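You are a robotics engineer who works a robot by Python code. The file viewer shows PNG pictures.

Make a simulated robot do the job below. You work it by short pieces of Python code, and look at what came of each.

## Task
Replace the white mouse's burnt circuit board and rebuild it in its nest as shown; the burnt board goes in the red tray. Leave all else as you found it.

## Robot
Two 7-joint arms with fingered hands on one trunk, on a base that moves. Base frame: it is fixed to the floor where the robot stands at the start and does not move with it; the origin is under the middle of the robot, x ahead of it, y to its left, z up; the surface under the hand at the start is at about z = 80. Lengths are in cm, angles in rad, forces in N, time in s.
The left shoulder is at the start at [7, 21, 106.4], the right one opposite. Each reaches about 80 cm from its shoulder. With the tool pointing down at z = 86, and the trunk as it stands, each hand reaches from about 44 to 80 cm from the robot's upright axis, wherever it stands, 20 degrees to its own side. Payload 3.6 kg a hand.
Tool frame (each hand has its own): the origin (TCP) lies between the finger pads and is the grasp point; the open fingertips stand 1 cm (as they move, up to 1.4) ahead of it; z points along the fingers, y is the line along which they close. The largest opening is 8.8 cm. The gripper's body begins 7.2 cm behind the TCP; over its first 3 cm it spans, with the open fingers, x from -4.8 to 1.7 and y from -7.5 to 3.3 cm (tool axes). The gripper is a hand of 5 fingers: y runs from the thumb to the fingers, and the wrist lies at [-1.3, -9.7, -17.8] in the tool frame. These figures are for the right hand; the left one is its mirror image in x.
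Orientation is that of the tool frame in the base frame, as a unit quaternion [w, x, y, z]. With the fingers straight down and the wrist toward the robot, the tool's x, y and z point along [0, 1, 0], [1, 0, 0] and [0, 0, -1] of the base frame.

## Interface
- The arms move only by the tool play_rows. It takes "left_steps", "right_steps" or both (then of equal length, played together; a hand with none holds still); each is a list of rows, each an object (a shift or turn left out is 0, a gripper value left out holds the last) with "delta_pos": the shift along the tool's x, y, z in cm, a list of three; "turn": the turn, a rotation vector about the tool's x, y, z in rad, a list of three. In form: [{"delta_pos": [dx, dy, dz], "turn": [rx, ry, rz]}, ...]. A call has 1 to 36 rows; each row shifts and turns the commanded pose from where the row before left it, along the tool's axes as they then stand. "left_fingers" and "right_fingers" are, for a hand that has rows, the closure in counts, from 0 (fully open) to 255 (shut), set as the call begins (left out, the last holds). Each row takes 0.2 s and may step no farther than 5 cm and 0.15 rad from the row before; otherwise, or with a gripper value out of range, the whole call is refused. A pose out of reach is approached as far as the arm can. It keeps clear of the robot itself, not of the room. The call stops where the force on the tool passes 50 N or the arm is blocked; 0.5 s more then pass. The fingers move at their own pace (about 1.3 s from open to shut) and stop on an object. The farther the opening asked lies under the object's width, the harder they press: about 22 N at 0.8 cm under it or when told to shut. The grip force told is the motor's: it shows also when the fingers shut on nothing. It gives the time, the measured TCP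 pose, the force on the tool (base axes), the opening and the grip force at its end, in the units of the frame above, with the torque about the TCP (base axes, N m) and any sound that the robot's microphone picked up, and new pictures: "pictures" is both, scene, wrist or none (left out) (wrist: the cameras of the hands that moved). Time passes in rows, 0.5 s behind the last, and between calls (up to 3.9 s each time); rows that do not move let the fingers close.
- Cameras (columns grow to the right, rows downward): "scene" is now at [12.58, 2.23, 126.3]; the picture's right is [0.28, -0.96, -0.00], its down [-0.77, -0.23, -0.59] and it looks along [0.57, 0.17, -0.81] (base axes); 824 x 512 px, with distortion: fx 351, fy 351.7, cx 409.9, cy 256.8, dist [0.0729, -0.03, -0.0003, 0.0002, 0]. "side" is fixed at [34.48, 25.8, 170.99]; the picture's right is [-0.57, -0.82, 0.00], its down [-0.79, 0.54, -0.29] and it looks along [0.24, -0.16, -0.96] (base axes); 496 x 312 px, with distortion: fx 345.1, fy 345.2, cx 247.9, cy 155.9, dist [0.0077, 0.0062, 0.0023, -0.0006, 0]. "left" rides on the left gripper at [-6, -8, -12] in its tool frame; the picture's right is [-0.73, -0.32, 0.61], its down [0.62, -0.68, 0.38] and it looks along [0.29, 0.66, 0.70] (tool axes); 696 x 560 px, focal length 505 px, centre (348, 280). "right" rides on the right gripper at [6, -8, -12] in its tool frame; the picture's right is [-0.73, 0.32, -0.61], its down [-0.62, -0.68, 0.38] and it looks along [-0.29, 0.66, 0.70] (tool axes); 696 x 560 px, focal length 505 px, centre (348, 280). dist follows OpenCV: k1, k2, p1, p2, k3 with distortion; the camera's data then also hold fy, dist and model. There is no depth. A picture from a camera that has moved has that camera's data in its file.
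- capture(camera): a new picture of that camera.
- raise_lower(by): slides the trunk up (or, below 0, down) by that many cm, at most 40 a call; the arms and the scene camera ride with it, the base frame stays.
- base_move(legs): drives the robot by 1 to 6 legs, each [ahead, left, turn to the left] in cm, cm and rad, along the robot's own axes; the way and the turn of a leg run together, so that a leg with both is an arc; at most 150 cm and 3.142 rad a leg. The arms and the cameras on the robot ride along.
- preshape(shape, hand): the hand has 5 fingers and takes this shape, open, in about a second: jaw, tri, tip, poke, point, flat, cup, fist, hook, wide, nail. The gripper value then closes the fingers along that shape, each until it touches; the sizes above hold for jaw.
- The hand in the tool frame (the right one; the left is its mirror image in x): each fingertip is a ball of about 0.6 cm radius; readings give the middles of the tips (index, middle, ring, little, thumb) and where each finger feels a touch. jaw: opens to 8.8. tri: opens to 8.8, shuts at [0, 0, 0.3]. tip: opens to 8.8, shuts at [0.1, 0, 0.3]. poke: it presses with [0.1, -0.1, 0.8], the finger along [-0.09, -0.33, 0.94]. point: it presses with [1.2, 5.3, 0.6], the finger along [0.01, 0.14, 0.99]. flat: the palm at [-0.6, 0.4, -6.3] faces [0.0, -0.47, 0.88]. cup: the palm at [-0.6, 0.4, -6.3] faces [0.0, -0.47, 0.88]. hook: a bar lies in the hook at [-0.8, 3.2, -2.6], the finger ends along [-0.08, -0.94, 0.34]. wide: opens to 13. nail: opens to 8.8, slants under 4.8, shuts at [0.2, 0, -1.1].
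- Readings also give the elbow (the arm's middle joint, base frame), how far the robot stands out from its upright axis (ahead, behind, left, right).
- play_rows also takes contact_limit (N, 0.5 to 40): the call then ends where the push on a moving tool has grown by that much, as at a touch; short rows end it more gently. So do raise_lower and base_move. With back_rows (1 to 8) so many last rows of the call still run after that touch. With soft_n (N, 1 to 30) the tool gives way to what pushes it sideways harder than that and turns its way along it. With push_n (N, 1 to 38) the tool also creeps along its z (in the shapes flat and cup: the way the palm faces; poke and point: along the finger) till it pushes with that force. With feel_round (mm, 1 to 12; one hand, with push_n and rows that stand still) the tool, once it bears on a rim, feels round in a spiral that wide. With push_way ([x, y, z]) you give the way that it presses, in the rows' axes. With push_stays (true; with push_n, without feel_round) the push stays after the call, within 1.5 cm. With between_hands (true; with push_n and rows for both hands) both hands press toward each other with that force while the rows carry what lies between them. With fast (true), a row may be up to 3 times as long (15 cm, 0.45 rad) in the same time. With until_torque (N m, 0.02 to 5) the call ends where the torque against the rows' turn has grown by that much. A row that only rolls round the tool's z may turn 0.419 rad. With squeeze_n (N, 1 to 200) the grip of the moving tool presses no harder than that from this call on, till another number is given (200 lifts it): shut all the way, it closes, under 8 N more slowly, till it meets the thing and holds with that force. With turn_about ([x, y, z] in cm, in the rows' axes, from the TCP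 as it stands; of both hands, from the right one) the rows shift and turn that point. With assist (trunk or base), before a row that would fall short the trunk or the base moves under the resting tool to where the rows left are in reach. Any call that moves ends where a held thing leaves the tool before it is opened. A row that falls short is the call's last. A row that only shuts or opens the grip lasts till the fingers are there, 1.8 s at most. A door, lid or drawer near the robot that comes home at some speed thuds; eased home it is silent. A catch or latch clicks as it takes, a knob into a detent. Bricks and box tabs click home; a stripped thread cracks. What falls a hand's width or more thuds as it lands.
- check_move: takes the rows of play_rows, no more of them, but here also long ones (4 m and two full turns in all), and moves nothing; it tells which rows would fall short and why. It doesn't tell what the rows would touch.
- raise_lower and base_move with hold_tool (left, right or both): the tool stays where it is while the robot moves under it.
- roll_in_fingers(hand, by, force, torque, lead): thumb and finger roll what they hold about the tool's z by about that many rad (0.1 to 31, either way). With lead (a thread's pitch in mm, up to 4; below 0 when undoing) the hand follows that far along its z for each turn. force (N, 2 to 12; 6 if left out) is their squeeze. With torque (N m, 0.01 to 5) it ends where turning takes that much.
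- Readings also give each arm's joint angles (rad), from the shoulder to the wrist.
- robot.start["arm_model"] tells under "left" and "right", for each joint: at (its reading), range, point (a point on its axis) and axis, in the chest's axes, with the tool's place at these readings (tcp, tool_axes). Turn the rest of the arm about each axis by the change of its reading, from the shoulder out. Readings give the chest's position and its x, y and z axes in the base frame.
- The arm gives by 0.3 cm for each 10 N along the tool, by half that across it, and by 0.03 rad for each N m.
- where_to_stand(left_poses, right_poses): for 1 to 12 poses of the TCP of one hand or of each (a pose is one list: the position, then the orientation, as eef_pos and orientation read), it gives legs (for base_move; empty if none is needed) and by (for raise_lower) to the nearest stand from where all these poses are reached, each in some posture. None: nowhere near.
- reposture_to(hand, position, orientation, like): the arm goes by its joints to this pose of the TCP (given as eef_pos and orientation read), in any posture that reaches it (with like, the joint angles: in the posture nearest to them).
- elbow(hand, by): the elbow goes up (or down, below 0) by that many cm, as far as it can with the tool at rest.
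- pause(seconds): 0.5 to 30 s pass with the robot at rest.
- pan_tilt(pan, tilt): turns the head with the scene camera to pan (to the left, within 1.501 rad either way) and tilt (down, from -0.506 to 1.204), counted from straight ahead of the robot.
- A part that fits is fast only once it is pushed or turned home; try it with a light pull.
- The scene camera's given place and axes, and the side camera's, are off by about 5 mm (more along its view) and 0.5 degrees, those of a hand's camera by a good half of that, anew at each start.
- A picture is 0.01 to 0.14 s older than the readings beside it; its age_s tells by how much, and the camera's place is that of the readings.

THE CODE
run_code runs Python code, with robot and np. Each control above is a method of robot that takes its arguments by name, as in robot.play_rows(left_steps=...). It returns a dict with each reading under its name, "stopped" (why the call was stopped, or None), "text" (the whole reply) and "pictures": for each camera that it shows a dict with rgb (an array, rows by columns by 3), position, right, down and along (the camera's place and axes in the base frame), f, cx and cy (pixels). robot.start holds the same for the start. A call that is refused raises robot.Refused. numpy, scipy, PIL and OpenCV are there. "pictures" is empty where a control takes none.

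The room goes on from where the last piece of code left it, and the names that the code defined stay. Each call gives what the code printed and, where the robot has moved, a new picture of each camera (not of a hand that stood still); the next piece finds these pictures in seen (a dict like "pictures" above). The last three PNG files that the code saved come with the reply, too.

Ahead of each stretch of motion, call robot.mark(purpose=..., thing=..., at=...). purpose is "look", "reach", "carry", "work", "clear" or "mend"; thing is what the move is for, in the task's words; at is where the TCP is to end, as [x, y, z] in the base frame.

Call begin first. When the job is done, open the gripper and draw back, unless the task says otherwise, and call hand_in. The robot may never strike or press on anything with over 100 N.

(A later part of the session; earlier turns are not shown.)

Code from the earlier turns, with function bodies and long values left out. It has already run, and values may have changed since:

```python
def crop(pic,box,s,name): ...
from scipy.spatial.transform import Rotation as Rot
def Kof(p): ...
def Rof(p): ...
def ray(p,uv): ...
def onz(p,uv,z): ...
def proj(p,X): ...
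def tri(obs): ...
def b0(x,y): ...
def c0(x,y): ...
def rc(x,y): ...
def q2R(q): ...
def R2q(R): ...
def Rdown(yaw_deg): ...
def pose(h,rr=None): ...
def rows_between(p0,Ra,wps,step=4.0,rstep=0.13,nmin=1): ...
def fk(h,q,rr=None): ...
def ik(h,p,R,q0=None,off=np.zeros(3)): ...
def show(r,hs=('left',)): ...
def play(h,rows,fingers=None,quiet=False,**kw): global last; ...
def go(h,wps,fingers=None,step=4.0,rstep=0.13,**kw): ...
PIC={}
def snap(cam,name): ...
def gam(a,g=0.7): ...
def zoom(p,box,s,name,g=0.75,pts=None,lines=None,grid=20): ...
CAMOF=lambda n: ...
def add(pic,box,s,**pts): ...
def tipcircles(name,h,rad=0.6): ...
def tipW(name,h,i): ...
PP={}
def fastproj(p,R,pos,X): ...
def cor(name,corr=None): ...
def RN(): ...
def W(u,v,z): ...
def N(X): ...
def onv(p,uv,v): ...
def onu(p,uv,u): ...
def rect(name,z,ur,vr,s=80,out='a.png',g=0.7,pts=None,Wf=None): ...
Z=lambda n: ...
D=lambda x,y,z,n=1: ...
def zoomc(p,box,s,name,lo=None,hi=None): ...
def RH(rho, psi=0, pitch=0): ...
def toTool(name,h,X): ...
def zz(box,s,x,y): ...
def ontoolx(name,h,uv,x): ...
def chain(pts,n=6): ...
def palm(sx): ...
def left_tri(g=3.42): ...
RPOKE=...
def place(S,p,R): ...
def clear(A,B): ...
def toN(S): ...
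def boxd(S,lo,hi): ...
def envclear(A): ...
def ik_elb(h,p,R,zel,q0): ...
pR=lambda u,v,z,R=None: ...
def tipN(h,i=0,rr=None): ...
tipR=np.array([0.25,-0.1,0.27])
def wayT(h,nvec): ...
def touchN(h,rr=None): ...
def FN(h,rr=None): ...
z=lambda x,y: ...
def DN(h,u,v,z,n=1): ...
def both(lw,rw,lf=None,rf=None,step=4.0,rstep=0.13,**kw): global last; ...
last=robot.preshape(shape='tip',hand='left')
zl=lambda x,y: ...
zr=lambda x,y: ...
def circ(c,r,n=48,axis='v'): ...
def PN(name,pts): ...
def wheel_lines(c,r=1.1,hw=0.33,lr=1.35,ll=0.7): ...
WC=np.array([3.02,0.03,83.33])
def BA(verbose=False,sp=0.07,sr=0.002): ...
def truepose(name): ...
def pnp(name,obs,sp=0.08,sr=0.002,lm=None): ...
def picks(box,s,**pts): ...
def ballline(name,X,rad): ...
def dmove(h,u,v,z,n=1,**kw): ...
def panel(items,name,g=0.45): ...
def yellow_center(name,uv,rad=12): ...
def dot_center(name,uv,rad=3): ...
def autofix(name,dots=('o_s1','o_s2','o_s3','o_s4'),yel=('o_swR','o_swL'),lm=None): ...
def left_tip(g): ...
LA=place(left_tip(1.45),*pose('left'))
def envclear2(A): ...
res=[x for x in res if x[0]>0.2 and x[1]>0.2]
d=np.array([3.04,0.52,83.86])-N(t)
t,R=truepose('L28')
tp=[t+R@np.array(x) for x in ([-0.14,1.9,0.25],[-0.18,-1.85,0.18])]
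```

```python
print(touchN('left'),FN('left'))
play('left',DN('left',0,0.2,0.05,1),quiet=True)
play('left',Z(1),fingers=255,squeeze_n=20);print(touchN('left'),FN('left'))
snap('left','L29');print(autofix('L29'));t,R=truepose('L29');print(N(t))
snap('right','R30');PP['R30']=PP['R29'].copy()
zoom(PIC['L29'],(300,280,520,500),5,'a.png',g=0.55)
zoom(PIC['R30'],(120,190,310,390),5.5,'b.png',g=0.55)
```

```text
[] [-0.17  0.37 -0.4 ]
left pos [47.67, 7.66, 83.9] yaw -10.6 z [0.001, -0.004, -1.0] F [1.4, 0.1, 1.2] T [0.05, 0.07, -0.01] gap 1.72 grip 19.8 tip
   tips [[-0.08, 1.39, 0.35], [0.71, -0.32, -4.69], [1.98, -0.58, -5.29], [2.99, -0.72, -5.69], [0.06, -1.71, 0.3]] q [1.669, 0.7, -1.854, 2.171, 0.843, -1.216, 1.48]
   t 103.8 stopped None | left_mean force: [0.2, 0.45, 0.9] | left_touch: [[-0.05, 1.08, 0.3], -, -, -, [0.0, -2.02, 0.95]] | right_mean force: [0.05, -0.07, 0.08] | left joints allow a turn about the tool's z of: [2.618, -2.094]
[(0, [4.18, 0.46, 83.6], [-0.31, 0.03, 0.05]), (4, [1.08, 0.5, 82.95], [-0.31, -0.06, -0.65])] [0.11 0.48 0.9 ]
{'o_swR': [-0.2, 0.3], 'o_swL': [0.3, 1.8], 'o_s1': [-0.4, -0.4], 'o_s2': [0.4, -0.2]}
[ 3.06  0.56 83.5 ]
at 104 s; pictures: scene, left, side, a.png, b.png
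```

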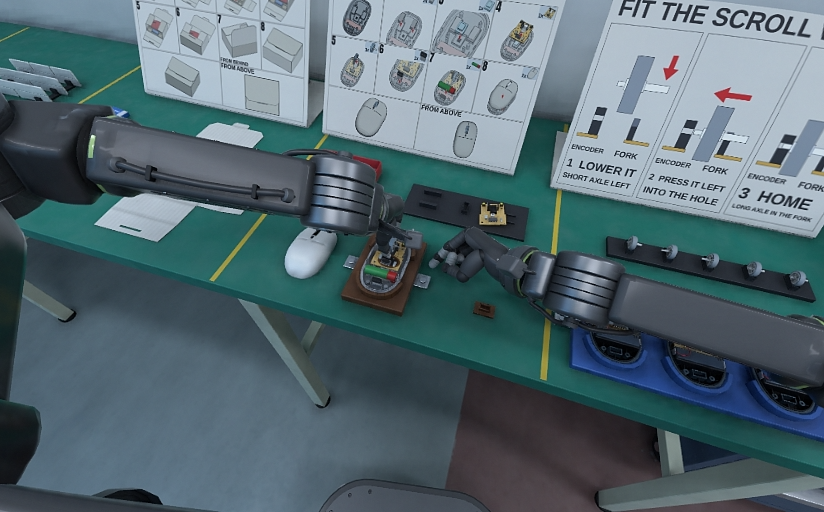

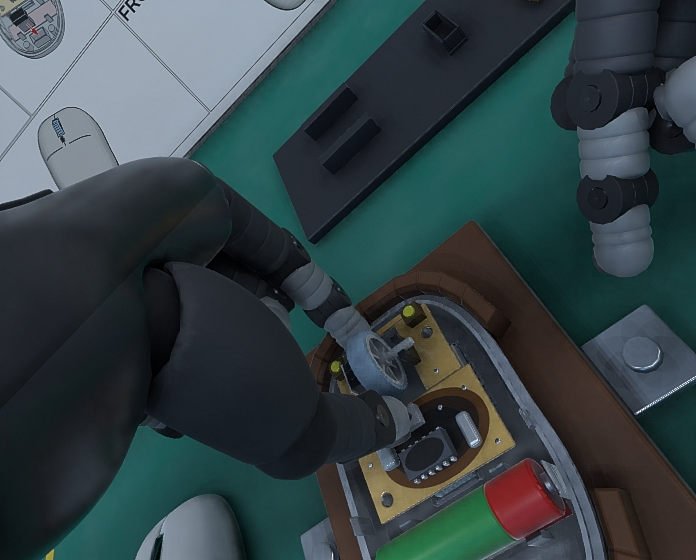

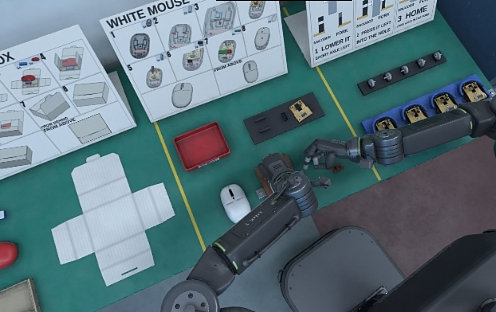

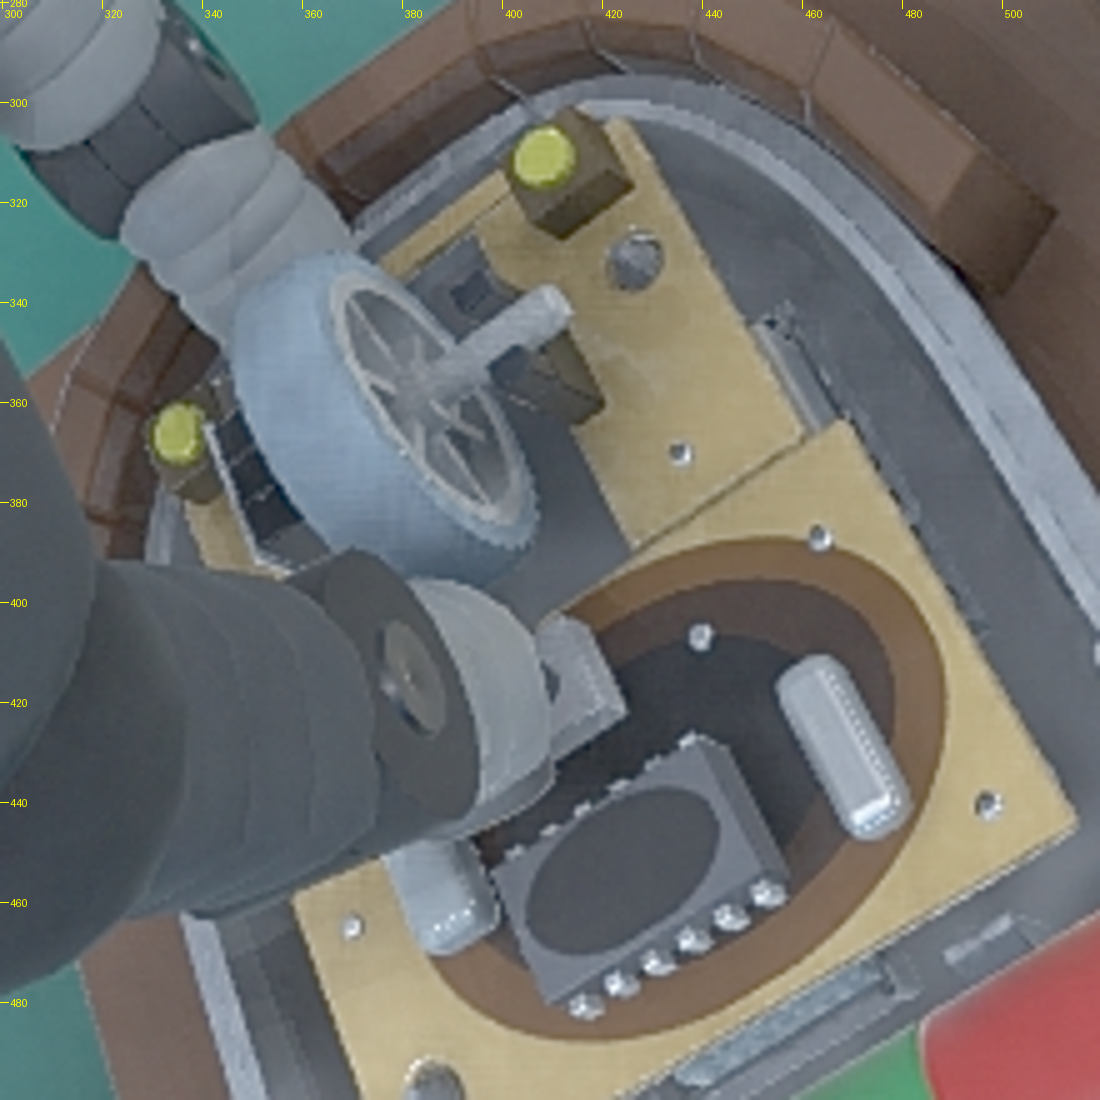

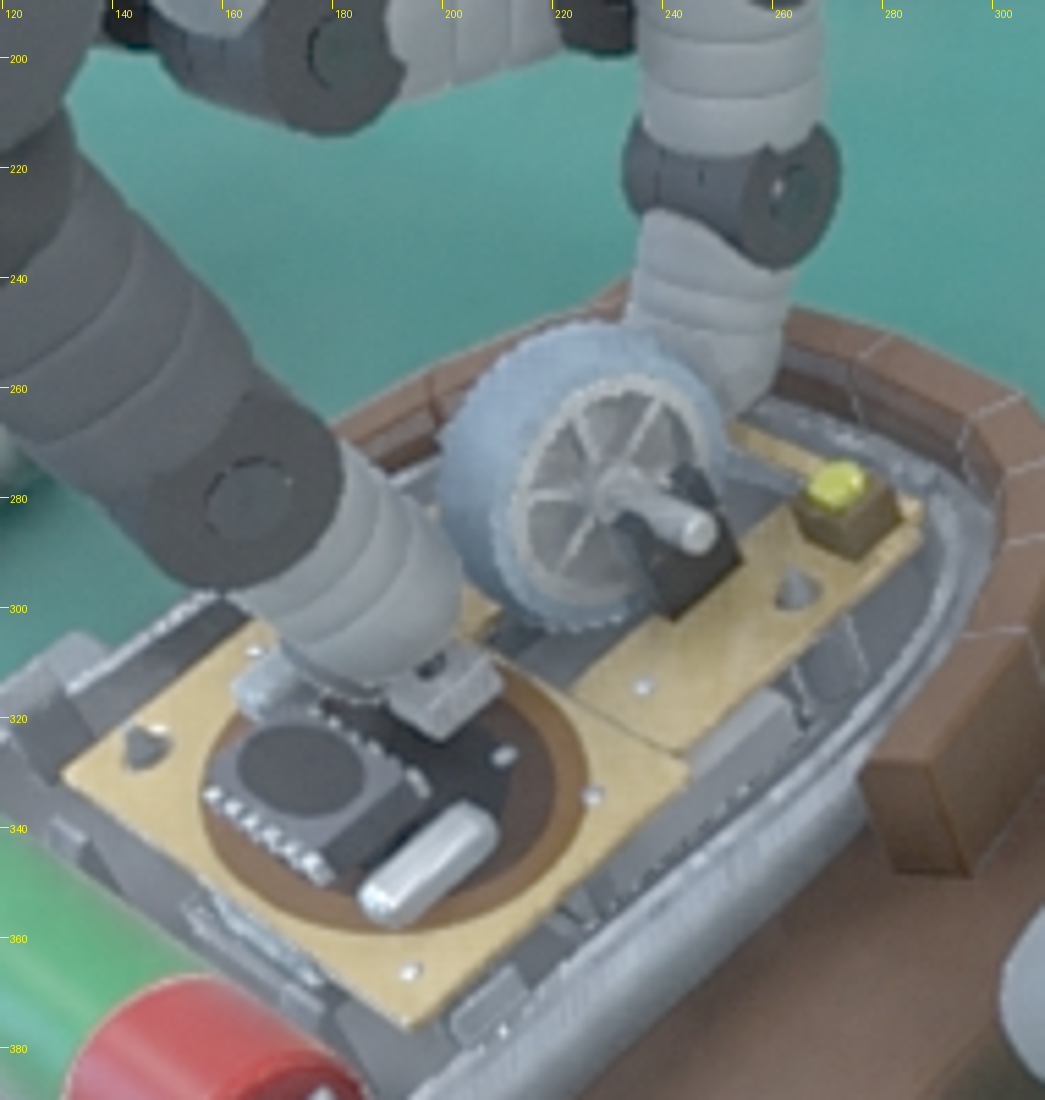

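```python
def RL(roll=0,pitch=0,yaw=0):
    # left hand, closing along the nest's long axis; roll>0 leans the wrist to the left, pitch>0 leans it forward
    return RN()@Rot.from_euler('z',yaw,degrees=True).as_matrix()@Rot.from_euler('x',-roll,degrees=True).as_matrix()@Rot.from_euler('y',pitch,degrees=True).as_matrix()@Rdown(0)
def rel(h,d,Rnew=None,n=2):
    t,R=pose(h);Rn=R if Rnew is None else Rnew
    return rows_between(t,R,[(t+RN()@np.array(d,float),Rn,n)])
play('left',Z(1),fingers=182,quiet=True)
snap('left','L30');print(autofix('L30'));t,R=truepose('L30');print(N(t))
RW=RL(0,8);print(RN().T@RW)
d=np.array([3.13,0.45,83.95])-N(t);print(d)
play('left',rel('left',d,RW,2)+Z(2),quiet=True)
snap('left','L31');print(autofix('L31'));t,R=truepose('L31');print(N(t),N(pose('left')[0]),touchN('left'))
snap('right','R31');print(autofix('R31',yel=('o_swR',)))
tp=[t+R@np.array(x) for x in ([-0.12,1.95,0.25],[-0.14,-1.92,0.2])];print([N(x) for x in tp])
zoom(PIC['L31'],(300,280,520,500),5,'a.png',g=0.55,lines=[ballline('L31',x,0.6) for x in tp])
zoom(PIC['R31'],(120,190,310,390),5.5,'b.png',g=0.55,lines=[ballline('R31',x,0.6) for x in tp])
```

```text
{'o_swR': [-0.2, -0.0], 'o_swL': [-0.0, 0.7], 'o_s1': [-0.2, 0.1], 'o_s2': [0.4, 0.2], 'o_s3': [-0.1, -0.2], 'o_s4': [0.3, -0.4]}
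[ 3.03  0.53 83.65]
[[-0.    0.99 -0.14]
 [ 1.    0.    0.  ]
 [ 0.   -0.14 -0.99]]
[ 0.1  -0.08  0.3 ]
{'o_swR': [-0.1, 0.1], 'o_swL': [-0.1, 0.9], 'o_s1': [0.0, -0.4], 'o_s2': [0.2, 0.1], 'o_s3': [-0.1, 0.1], 'o_s4': [0.1, -0.4]}
[ 3.11  0.48 84.03] [ 3.16  0.32 84.1 ] []
{'o_swR': [-0.0, -0.2], 'o_s1': [-0.2, 0.0], 'o_s2': [0.0, 0.2], 'o_s3': [0.5, 0.1], 'o_s4': [-0.1, -0.1]}
[array([ 5.01,  0.37, 83.52]), array([ 1.18,  0.33, 84.1 ])]
at 106 s; pictures: scene, left, side, a.png, b.png
```

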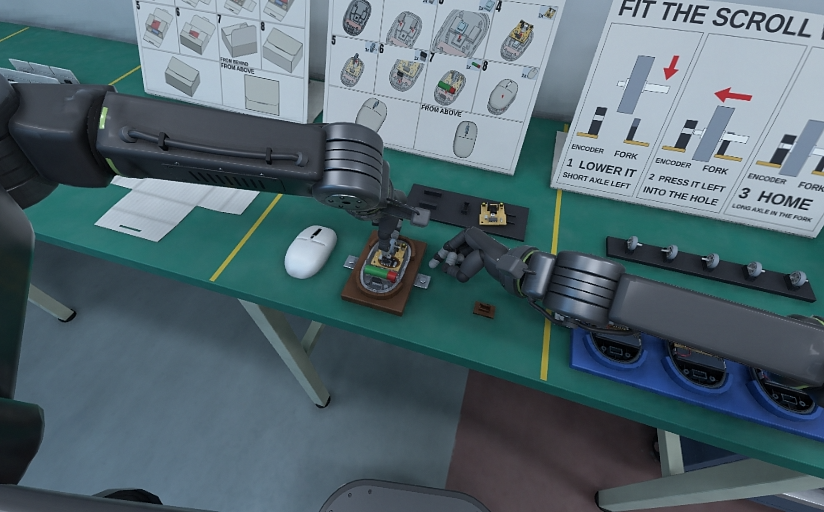

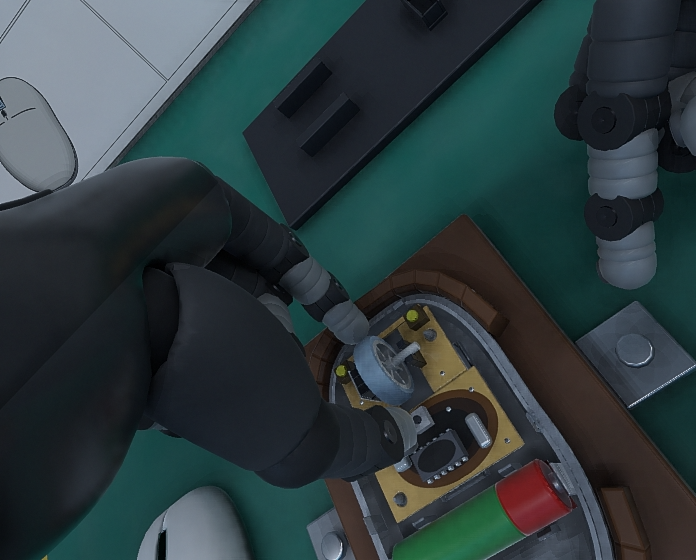

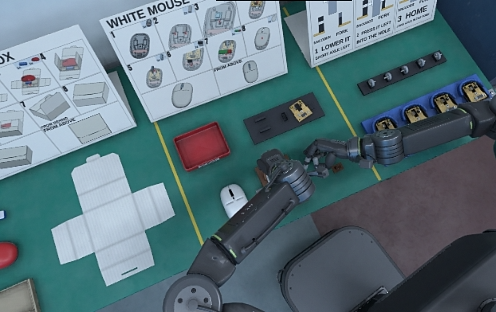

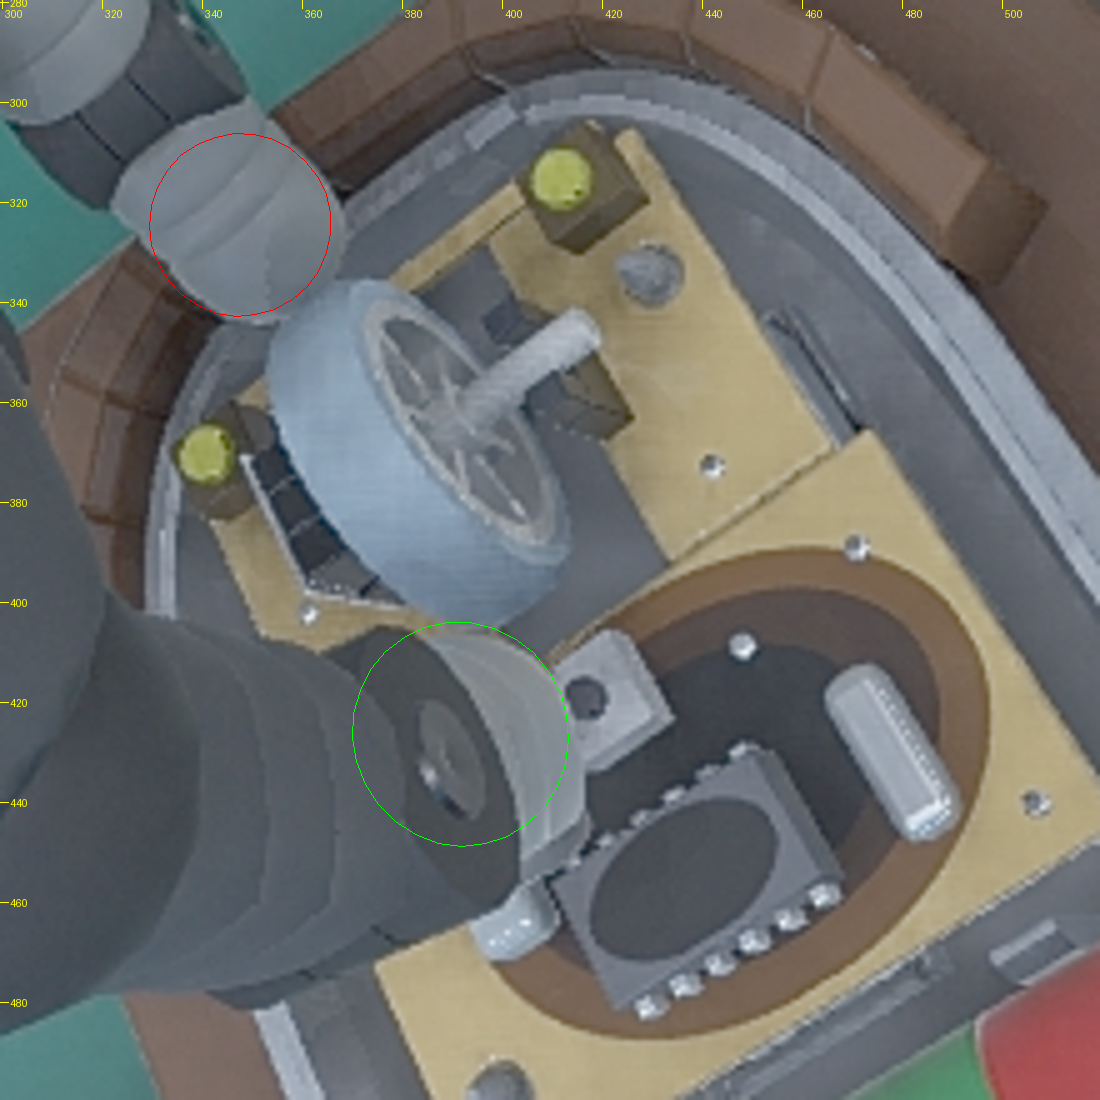

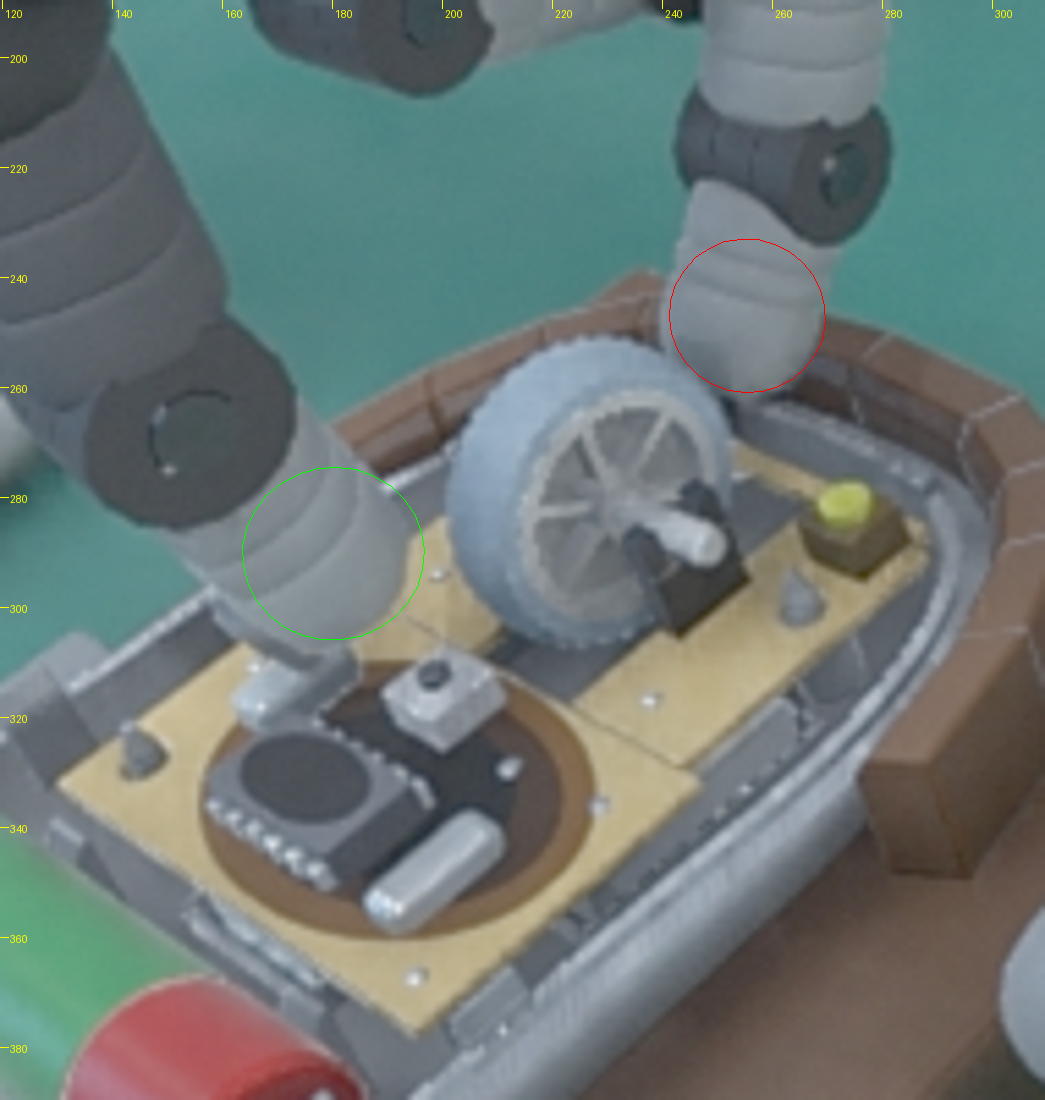

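```python
play('left',DN('left',0.03,-0.1,-0.16,1),quiet=True)
play('left',Z(1),fingers=255,squeeze_n=20);print(touchN('left'),FN('left'))
snap('left','L32');print(autofix('L32'));t,R=truepose('L32');print(N(t),'wheel in tool',R.T@(W(*WC)-t))
robot.mark(purpose="work", thing="scroll wheel", at=W(3.1,-0.1,83.85).tolist())
play('left',DN('left',0,-0.75,-0.12,8)+Z(2),contact_limit=16)
print(N(pose('left')[0]),touchN('left'),FN('left'))
snap('left','L33');snap('right','R32');PP['R32']=PP['R31'].copy()
zoom(PIC['L32'],(300,280,520,500),5,'c.png',g=0.55)
zoom(PIC['L33'],(300,280,520,500),5,'a.png',g=0.55)
zoom(PIC['R32'],(120,190,310,390),5.5,'b.png',g=0.55)
```

```text
left pos [47.68, 7.46, 84.12] yaw -10.7 z [-0.137, 0.024, -0.99] F [0.5, 0.9, 2.9] T [0.01, 0.01, 0.08] gap 1.55 grip 19.9 tip
   tips [[-0.09, 1.41, 0.32], [0.7, -0.27, -4.52], [2.08, -0.65, -5.01], [2.89, -0.53, -5.56], [-0.04, -1.33, 0.13]] q [1.689, 0.661, -1.826, 2.07, 1.058, -1.22, 1.353]
   t 108.2 stopped None | left_mean force: [0.06, 0.24, 1.28] | left_touch: [[-0.11, 1.08, 0.38], -, -, -, [-0.01, -1.05, 0.43]] | right_mean force: [0.18, 0.2, 0.07] | left joints allow a turn about the tool's z of: [2.094, -1.745]
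[(0, [4.16, 0.21, 83.59], [-0.34, -0.02, -0.01]), (4, [2.05, 0.3, 83.84], [0.24, 0.03, -0.34])] [0.01 0.25 1.28]
{'o_swR': [-0.4, 0.3], 'o_swL': [-0.2, 1.9], 'o_s1': [-0.2, -0.2], 'o_s2': [0.6, -0.0], 'o_s4': [0.4, -0.4]}
[ 3.04  0.43 83.98] wheel in tool [-0.39  0.06  0.65]
left pos [47.67, 7.25, 83.97] yaw -10.6 z [-0.135, 0.031, -0.99] F [0.1, 9.7, 7.3] T [0.09, 0.02, 0.07] gap 1.55 grip 20.2 tip
   tips [[-0.09, 1.41, 0.32], [0.69, -0.23, -4.93], [2.2, -0.41, -5.58], [3.09, -0.5, -5.85], [0.22, -1.26, 0.22]] q [1.686, 0.644, -1.824, 2.063, 1.056, -1.229, 1.361]
   t 110.4 stopped None | left_mean force: [0.69, 9.53, 7.06] | left_touch: [[-0.07, 1.11, 0.37], -, -, -, [0.23, -1.02, 0.36]] | right_mean force: [-0.35, 0.11, 0.04] | left joints allow a turn about the tool's z of: [2.269, -1.745]
[ 3.18  0.11 83.97] [(0, [4.23, 0.04, 83.45], [-0.3, 0.02, -0.01]), (4, [2.12, 0.33, 83.76], [0.22, 0.01, -0.17])] [-1.12  9.49  7.06]
at 110 s; pictures: scene, left, side, c.png, a.png, b.png
```

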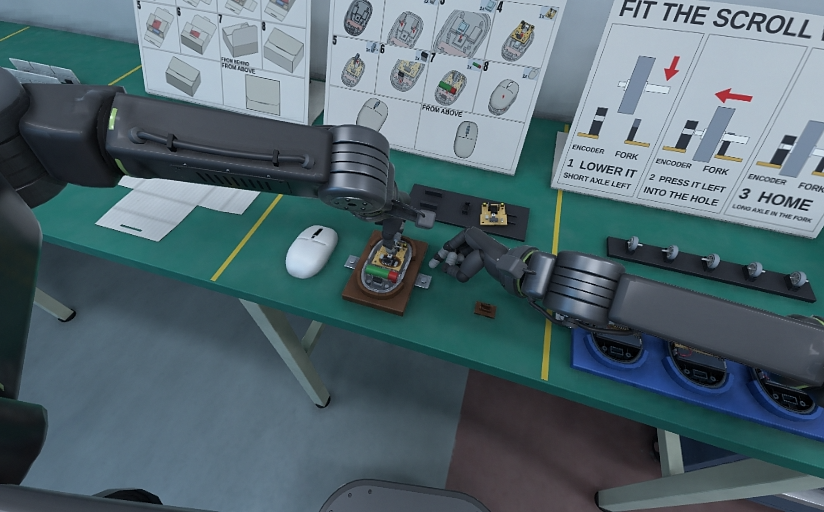

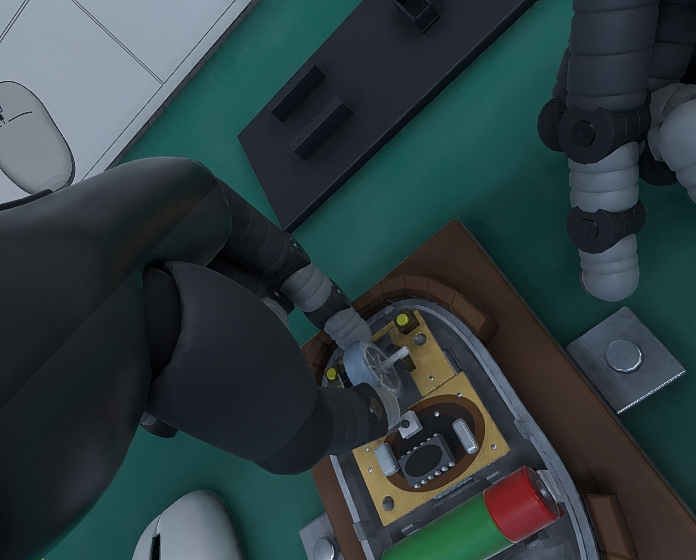

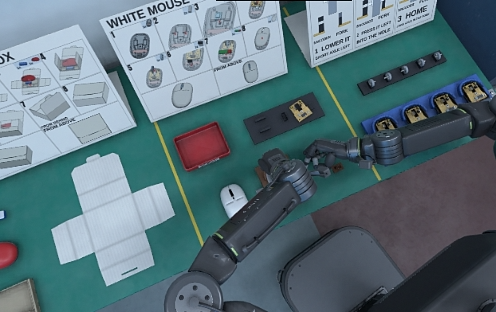

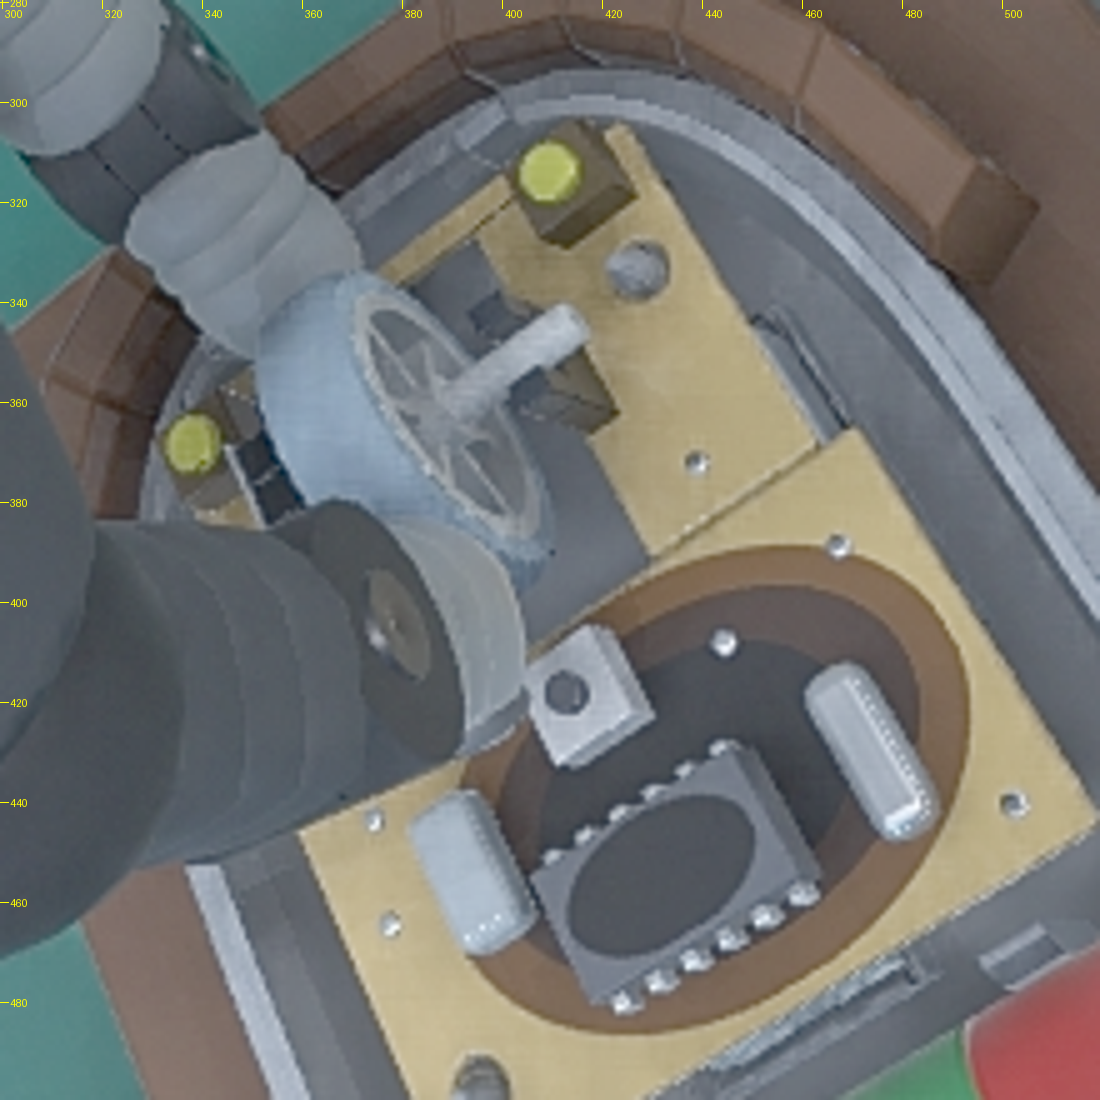

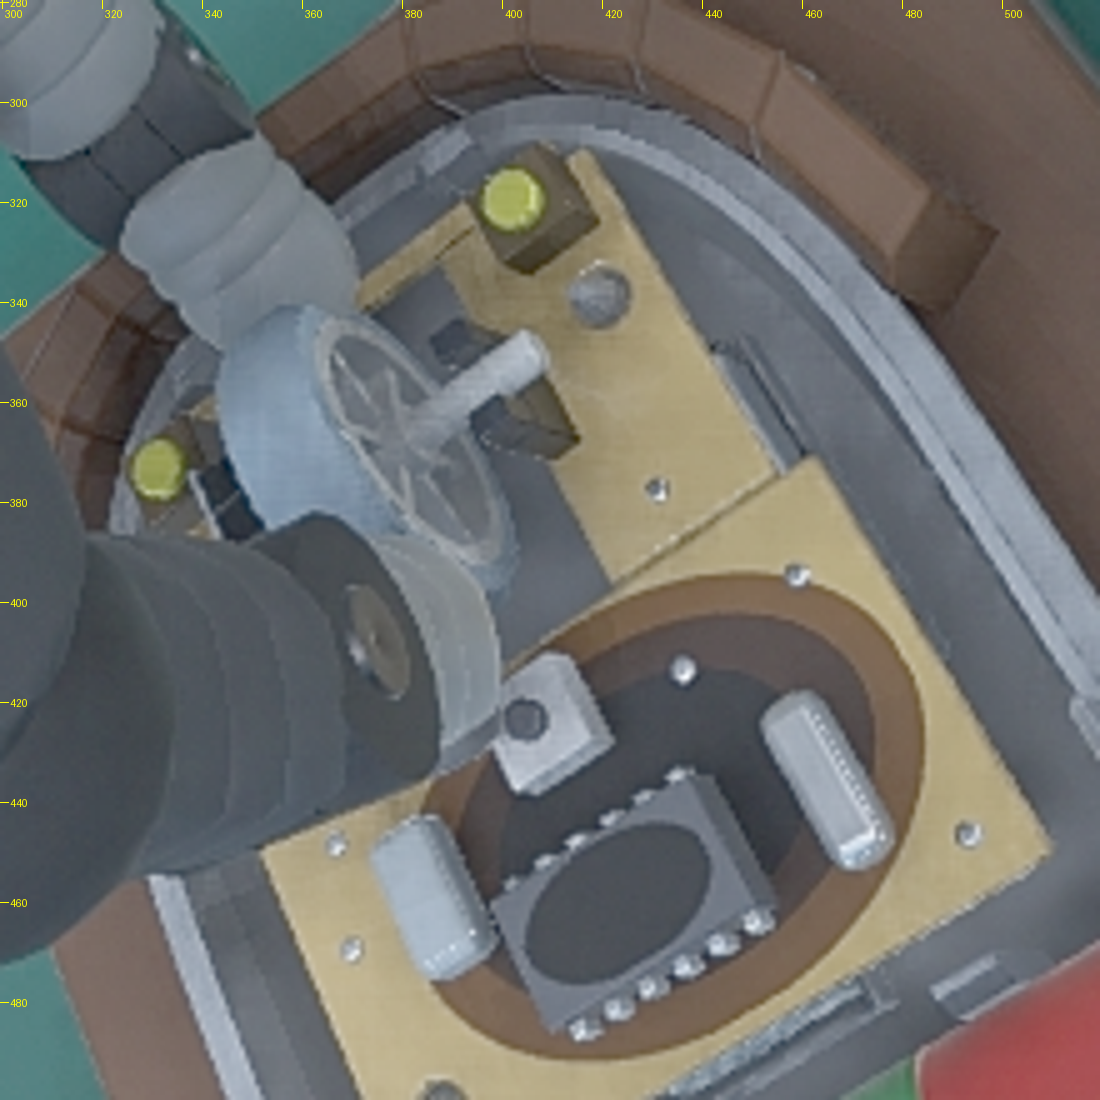

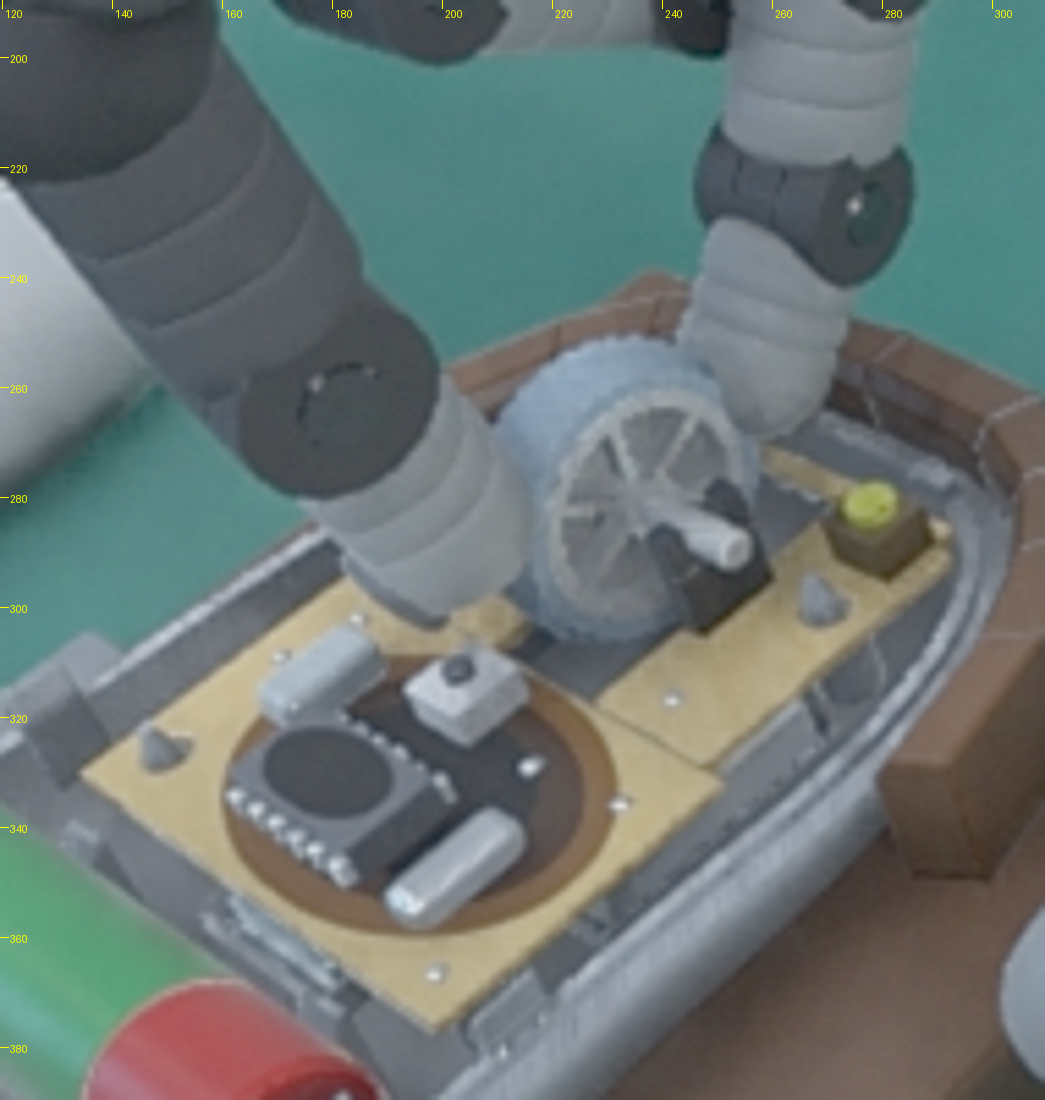

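```python
play('left',DN('left',0.05,-0.55,0.0,6)+Z(2),contact_limit=11)
print(N(pose('left')[0]),touchN('left'),FN('left'))
snap('left','L34');snap('right','R33');PP['R33']=PP['R31'].copy()
zoom(PIC['L34'],(300,280,520,500),5,'a.png',g=0.55)
zoom(PIC['R33'],(120,190,310,390),5.5,'b.png',g=0.55)
```

```text
left pos [47.59, 6.76, 84.22] yaw -10.7 z [-0.132, 0.028, -0.991] F [1.1, 13.4, 9.7] T [0.05, 0.02, 0.03] gap 1.5 grip 19.6 tip
   tips [[-0.01, 1.4, 0.28], [0.69, -0.23, -4.93], [2.2, -0.41, -5.58], [3.09, -0.5, -5.85], [0.22, -1.26, 0.22]] q [1.686, 0.632, -1.819, 2.061, 1.056, -1.237, 1.368]
   t 112.2 stopped None | left_mean force: [0.63, 13.64, 9.27] | left_touch: [[-0.07, 1.08, 0.42], -, -, -, [0.22, -1.01, 0.27]] | right_mean force: [0.24, 0.21, -0.09] | left joints allow a turn about the tool's z of: [2.269, -1.745]
[ 3.19 -0.39 84.22] [(0, [4.2, -0.45, 83.66], [-0.34, -0.06, -0.1]), (4, [2.15, -0.17, 84.09], [0.24, 0.0, -0.08])] [-1.96 13.51  9.27]
at 112 s; pictures: scene, left, side, a.png, b.png
```

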